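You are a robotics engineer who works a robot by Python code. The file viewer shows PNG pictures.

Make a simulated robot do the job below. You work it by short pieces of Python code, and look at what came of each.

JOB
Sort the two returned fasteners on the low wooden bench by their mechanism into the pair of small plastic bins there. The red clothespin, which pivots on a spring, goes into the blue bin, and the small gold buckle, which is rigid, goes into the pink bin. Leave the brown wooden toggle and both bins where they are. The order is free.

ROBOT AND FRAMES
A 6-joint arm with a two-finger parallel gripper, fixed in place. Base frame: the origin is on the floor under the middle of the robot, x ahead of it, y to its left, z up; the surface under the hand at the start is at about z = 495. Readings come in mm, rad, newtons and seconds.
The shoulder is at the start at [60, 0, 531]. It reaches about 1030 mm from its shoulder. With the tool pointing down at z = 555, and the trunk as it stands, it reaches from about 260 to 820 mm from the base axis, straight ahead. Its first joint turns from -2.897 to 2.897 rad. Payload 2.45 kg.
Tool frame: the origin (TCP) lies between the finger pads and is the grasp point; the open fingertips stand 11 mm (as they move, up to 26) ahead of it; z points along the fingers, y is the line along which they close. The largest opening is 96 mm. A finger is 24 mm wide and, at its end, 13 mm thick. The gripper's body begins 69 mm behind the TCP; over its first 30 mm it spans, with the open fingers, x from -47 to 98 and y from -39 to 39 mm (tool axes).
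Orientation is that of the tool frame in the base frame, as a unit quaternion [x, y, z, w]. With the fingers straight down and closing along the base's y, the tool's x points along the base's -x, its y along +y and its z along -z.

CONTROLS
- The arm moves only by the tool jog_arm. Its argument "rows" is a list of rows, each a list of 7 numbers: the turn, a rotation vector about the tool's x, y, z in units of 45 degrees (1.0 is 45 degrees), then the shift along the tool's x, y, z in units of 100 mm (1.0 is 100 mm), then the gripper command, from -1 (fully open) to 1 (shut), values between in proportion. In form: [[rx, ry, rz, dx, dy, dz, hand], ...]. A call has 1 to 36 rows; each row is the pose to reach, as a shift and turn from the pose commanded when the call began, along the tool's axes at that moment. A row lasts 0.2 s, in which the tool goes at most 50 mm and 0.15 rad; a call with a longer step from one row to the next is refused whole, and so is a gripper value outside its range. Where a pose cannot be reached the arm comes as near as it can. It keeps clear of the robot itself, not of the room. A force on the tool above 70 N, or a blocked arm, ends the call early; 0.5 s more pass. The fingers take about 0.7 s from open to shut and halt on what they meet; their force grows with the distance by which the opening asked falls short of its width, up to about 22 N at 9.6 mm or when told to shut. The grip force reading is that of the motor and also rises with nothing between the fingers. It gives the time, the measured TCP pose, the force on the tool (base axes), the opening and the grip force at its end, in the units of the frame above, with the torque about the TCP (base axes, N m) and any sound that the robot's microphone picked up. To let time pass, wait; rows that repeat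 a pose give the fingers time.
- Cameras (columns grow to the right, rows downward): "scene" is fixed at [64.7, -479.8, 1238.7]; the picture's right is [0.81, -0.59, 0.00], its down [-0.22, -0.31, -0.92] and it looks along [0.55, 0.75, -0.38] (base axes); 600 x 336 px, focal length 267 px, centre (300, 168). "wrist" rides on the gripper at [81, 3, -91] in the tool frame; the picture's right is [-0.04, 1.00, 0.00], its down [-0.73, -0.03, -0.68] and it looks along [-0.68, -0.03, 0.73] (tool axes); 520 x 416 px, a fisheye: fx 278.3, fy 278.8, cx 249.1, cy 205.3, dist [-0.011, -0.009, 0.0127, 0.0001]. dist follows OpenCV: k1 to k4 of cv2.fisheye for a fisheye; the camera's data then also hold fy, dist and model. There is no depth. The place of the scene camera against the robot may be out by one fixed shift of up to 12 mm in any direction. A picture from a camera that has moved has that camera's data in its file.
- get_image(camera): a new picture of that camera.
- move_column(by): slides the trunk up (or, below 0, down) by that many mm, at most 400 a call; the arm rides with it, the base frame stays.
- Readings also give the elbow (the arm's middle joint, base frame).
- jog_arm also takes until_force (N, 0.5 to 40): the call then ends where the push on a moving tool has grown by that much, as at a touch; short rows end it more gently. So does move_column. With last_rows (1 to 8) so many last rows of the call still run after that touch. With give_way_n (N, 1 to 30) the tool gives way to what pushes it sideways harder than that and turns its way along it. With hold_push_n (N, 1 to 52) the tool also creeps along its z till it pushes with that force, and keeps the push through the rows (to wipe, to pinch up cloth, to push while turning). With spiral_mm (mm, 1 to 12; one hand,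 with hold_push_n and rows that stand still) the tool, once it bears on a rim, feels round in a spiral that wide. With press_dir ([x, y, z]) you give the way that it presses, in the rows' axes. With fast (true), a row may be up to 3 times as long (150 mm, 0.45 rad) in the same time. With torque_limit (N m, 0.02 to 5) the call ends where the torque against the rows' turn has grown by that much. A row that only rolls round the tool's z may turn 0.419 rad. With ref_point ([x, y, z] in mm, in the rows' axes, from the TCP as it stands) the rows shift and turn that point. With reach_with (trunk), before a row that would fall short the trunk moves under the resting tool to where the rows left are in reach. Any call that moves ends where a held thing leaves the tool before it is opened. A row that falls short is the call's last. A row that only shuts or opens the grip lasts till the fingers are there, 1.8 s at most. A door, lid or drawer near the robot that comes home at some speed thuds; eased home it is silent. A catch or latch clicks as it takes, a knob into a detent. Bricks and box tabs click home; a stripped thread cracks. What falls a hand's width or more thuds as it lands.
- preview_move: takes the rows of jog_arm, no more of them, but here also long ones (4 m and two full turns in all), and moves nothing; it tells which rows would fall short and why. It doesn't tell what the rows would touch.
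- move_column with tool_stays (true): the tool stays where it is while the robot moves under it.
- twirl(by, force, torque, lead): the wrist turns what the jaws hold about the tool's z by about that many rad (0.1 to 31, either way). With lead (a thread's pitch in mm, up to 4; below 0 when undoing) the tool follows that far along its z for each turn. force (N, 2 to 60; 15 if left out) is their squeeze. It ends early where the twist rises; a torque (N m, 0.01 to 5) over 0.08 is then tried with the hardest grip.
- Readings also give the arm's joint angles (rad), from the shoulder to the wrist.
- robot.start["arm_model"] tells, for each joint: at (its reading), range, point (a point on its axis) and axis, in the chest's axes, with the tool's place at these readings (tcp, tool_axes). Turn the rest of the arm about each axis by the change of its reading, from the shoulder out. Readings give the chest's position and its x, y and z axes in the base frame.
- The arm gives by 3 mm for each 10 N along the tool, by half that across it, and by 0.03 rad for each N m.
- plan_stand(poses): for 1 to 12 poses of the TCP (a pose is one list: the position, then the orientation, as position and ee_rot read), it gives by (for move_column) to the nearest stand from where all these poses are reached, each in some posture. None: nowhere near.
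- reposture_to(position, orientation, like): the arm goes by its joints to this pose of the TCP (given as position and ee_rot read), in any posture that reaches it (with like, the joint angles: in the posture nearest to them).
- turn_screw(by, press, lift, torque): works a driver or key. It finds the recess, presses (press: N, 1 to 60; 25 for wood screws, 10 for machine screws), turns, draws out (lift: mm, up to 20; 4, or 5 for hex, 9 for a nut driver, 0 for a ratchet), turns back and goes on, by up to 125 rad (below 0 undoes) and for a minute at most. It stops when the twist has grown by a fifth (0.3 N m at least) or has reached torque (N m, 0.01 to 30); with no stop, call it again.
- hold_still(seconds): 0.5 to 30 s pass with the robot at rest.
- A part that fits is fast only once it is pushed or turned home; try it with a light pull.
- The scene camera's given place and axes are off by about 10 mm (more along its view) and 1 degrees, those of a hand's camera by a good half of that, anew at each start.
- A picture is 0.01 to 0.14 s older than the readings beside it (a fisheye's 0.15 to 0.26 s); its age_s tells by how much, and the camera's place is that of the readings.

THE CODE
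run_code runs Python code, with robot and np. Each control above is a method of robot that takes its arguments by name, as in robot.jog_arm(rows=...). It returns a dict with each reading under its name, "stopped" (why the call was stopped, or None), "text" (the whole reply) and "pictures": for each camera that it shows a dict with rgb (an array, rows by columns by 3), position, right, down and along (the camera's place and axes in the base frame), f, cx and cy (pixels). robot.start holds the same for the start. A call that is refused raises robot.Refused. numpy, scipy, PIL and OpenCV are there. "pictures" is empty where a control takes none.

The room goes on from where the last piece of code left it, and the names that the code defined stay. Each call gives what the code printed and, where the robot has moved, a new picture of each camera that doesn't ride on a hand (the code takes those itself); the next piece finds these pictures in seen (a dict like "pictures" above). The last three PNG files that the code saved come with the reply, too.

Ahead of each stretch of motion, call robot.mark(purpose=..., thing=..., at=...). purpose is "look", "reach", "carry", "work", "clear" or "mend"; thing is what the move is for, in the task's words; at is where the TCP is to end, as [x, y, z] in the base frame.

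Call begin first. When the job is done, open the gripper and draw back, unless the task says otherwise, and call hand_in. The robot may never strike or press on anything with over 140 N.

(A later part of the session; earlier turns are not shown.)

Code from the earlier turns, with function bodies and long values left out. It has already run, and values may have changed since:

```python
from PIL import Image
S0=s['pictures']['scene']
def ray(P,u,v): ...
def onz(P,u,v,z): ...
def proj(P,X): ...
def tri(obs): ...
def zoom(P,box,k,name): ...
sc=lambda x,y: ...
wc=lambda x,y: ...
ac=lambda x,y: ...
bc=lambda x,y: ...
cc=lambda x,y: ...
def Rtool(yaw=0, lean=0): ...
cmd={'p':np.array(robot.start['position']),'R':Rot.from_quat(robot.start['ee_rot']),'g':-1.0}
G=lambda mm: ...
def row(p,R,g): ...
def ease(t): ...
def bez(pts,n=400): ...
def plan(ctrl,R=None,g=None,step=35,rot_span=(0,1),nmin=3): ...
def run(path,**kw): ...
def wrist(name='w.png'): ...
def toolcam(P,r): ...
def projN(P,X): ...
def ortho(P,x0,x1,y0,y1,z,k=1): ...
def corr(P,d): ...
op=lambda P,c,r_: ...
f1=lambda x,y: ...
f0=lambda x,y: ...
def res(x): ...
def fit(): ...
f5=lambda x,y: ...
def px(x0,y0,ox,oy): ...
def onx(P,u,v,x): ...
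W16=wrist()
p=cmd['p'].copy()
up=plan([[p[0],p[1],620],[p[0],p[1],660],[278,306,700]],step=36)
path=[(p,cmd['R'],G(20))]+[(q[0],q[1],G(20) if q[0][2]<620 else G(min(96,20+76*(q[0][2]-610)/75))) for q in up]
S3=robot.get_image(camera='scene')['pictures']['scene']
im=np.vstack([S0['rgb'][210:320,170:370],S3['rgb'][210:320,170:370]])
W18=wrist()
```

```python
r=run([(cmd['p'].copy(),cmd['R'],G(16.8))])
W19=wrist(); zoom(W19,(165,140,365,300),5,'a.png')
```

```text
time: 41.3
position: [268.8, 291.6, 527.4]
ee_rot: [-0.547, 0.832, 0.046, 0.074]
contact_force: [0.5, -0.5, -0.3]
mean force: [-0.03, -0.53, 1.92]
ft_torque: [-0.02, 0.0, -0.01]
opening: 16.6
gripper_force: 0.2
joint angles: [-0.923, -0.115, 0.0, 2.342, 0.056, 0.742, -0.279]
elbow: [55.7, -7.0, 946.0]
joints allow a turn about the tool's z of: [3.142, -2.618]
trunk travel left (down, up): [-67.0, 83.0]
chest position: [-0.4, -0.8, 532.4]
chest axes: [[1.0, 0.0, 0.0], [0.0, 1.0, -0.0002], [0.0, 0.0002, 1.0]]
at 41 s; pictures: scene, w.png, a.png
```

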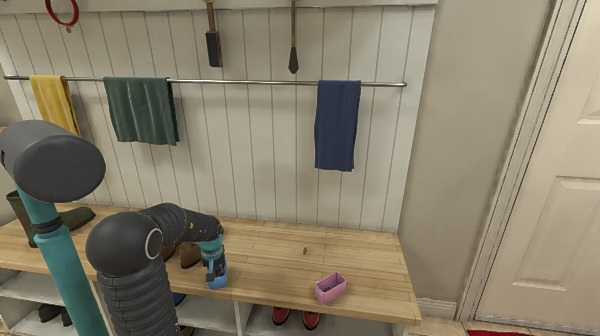

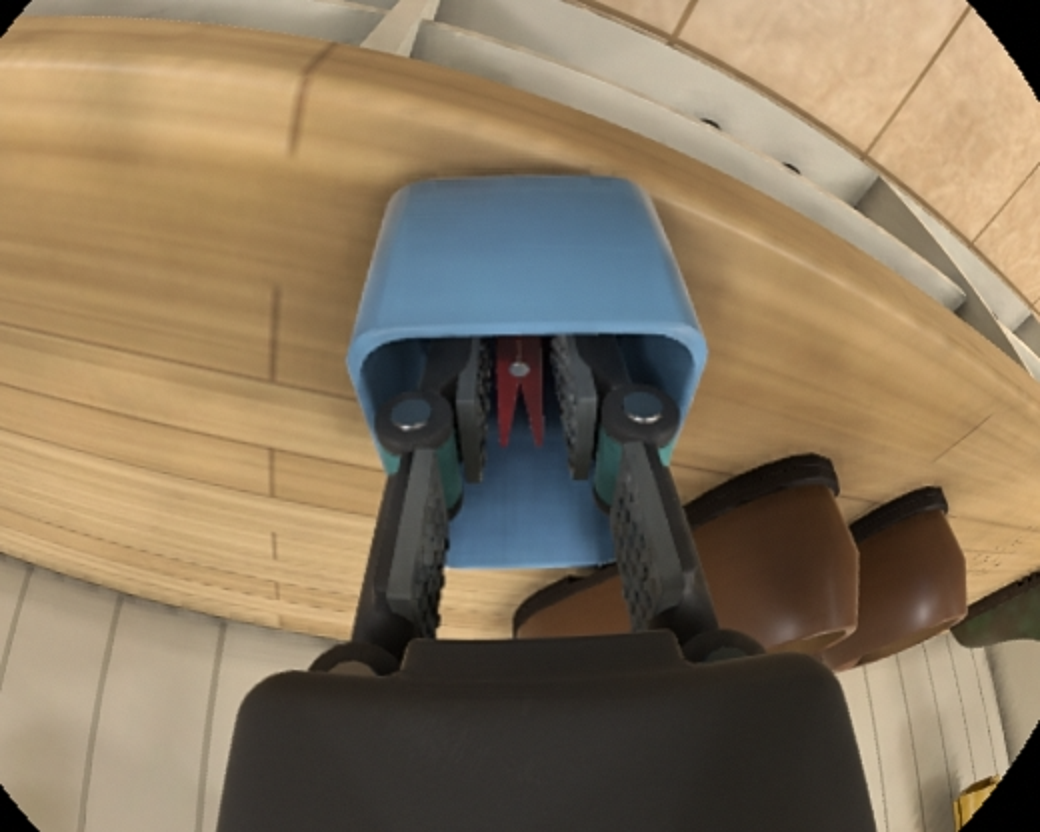

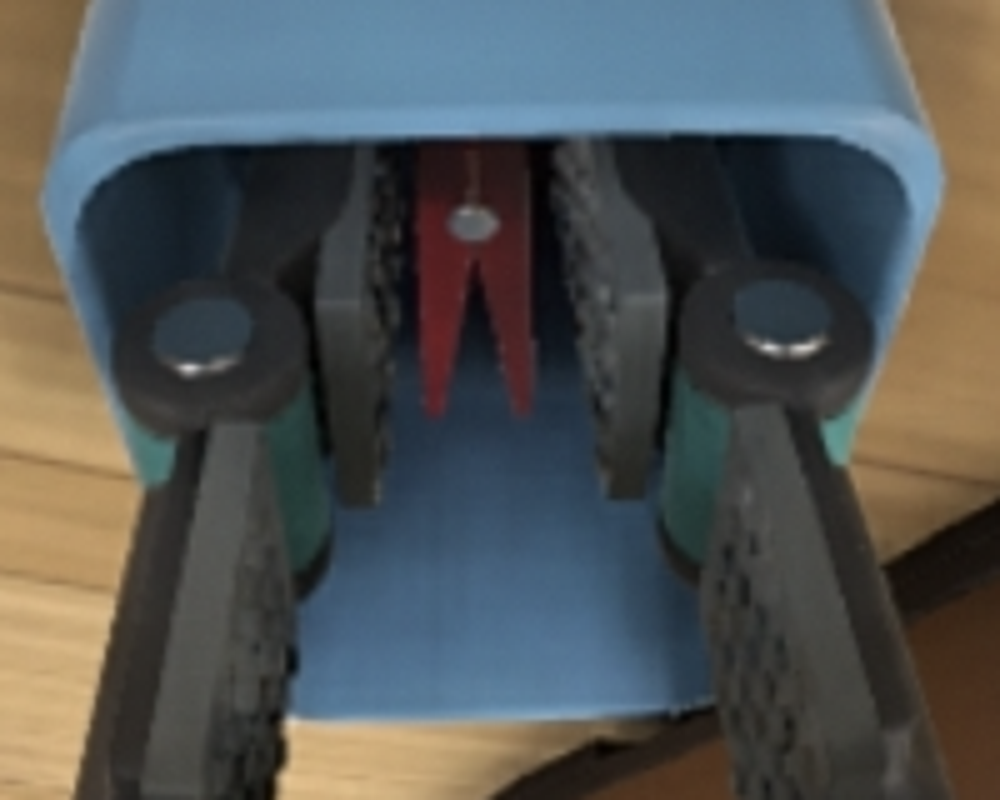

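```python
robot.mark(purpose='clear',thing='red clothespin',at=[278,306,700])
p=cmd['p'].copy()
r=run(plan([p+[0,0,18]],step=7))
W20=wrist()
```

```text
time: 42.6
position: [269.8, 291.5, 547.0]
ee_rot: [-0.548, 0.832, 0.047, 0.075]
contact_force: [0.1, -0.6, 0.3]
ft_torque: [0.01, 0.01, 0.02]
opening: 16.6
gripper_force: 0.1
joint angles: [-0.923, -0.141, 0.0, 2.311, 0.052, 0.799, -0.272]
elbow: [46.6, -14.6, 947.6]
joints allow a turn about the tool's z of: [3.142, -2.618]
trunk travel left (down, up): [-67.0, 83.0]
chest position: [-0.4, -0.8, 532.5]
chest axes: [[1.0, 0.0, 0.0], [0.0, 1.0, -0.0001], [0.0, 0.0001, 1.0]]
at 43 s; pictures: scene, w.png
```

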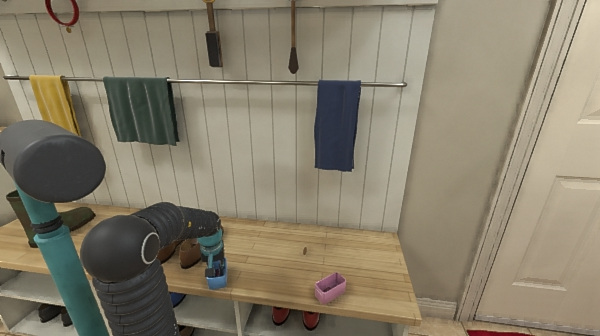

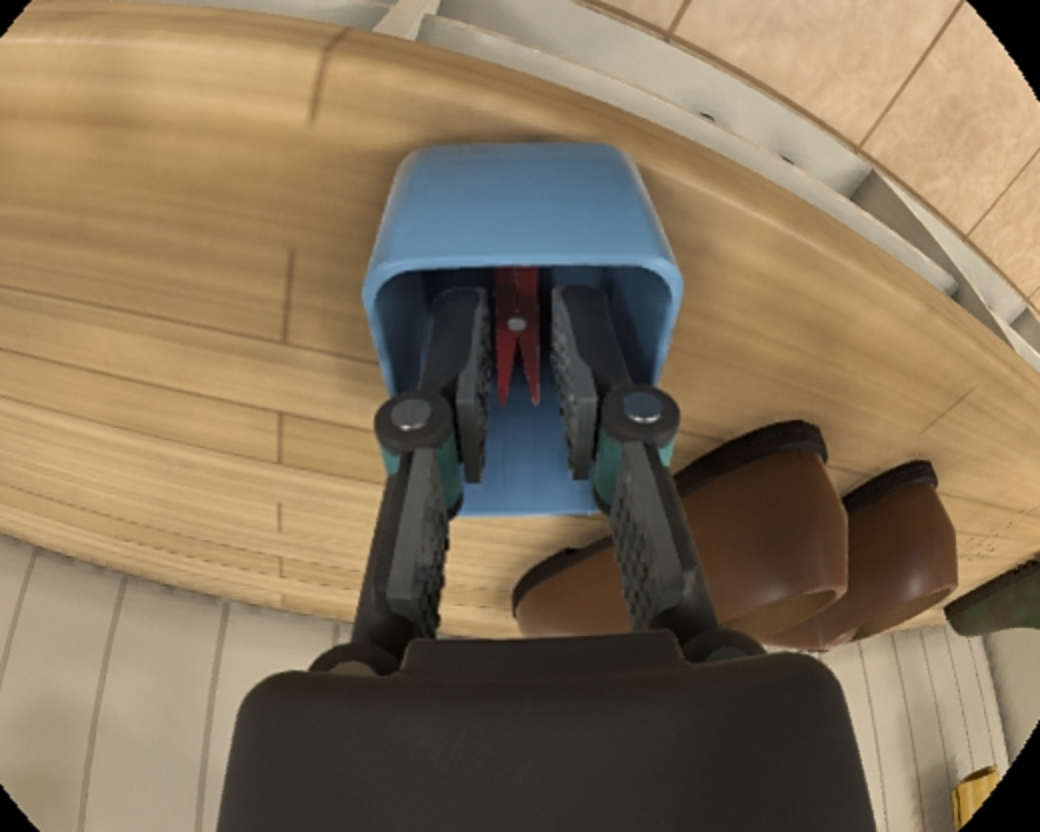

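```python
p=cmd['p'].copy()
up=plan([[p[0],p[1],620],[p[0],p[1],670],[282,316,730]],step=34)
path=[(q[0],q[1],G(16.8) if q[0][2]<660 else G(min(96,16.8+80*(q[0][2]-645)/70))) for q in up]
r=run(path)
W21=wrist()
S3=robot.get_image(camera='scene')['pictures']['scene']
im=np.vstack([S0['rgb'][210:320,170:370],S3['rgb'][210:320,170:370]]);Image.fromarray(im).resize((1000,1100),Image.BICUBIC).save('b.png')
```

```text
time: 44.7
position: [282.0, 314.5, 732.0]
ee_rot: [-0.547, 0.833, 0.044, 0.075]
contact_force: [0.1, -0.3, 0.0]
ft_torque: [0.04, 0.0, -0.01]
opening: 95.6
gripper_force: 0.1
joint angles: [-0.939, -0.19, 0.0, 1.859, 0.033, 1.302, -0.23]
elbow: [37.9, -32.8, 947.9]
joints allow a turn about the tool's z of: [3.142, -2.793]
trunk travel left (down, up): [-67.0, 83.0]
chest position: [-0.4, -0.8, 532.5]
chest axes: [[1.0, 0.0, 0.0], [0.0, 1.0, -0.0002], [0.0, 0.0002, 1.0]]
at 45 s; pictures: scene, w.png, b.png
```

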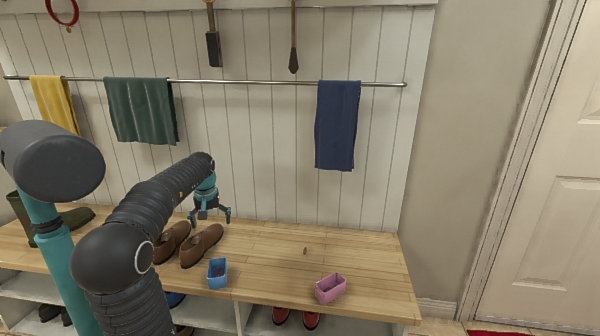

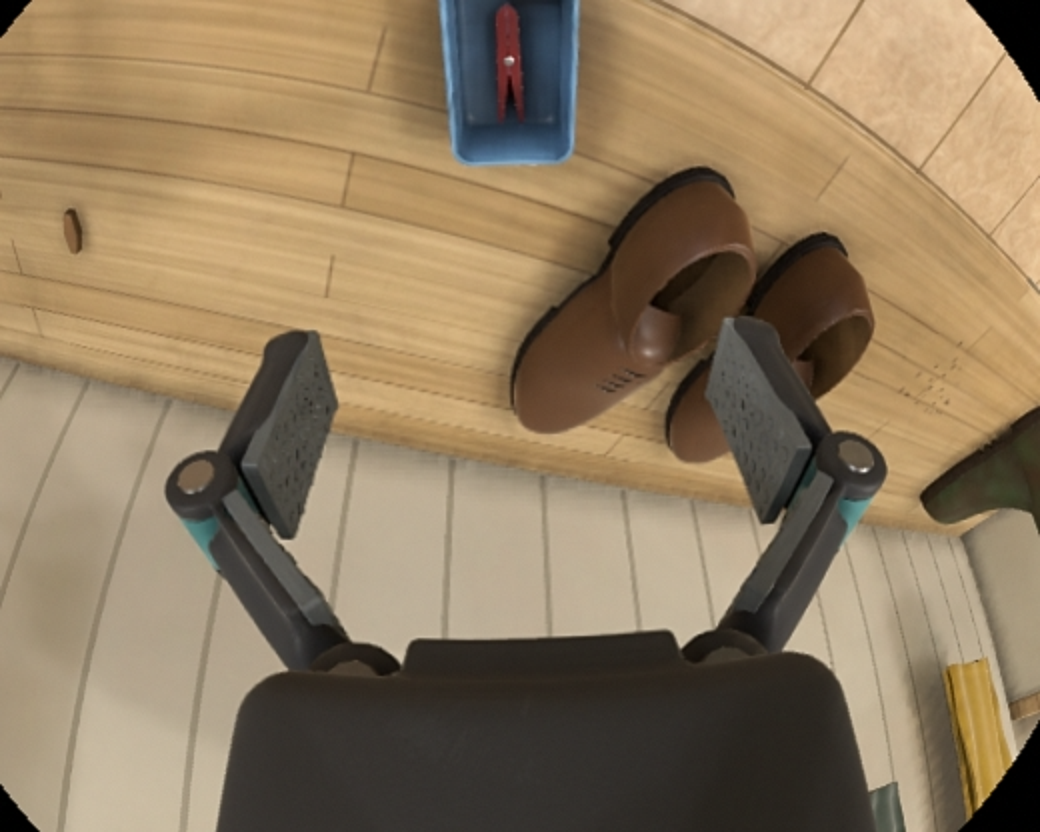

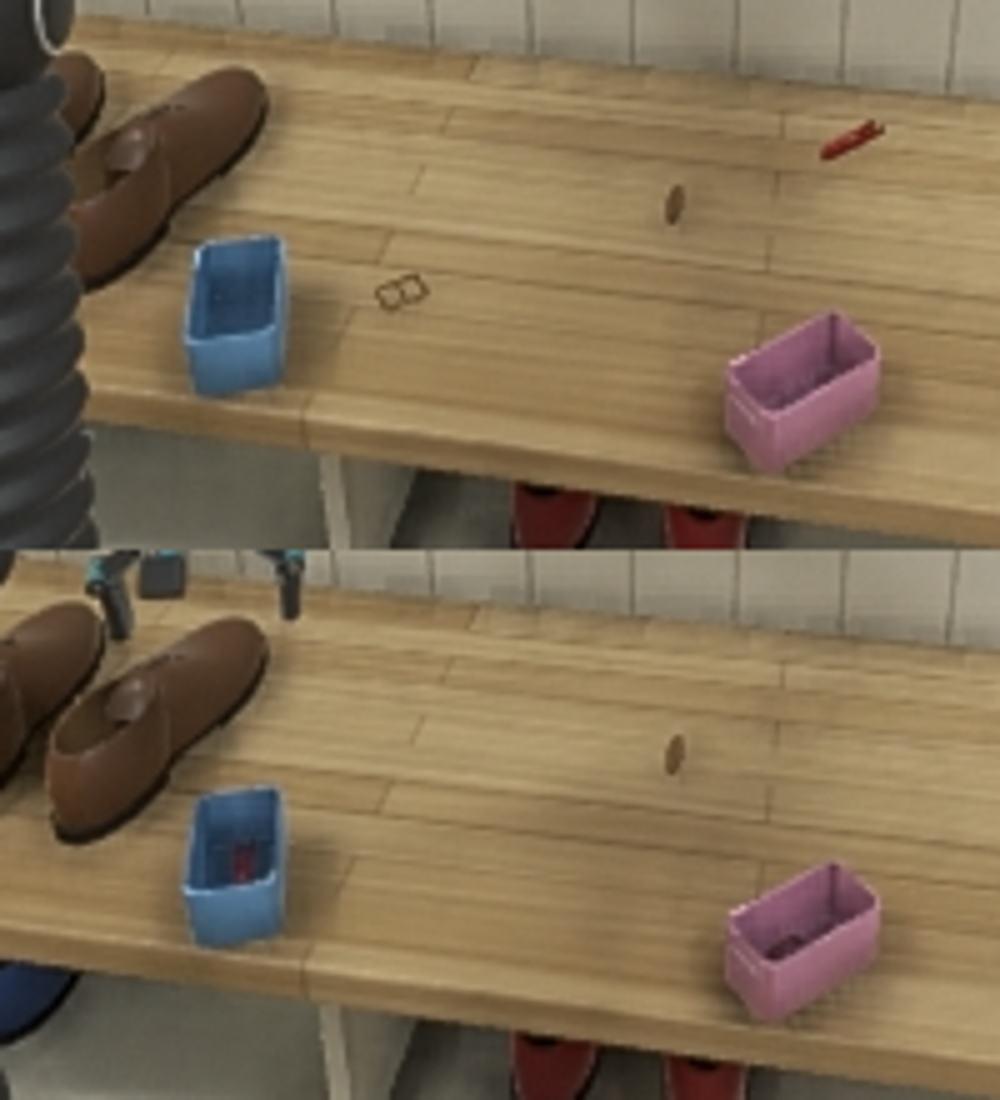

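Request:
hand_in()

```text
Handed in.
```

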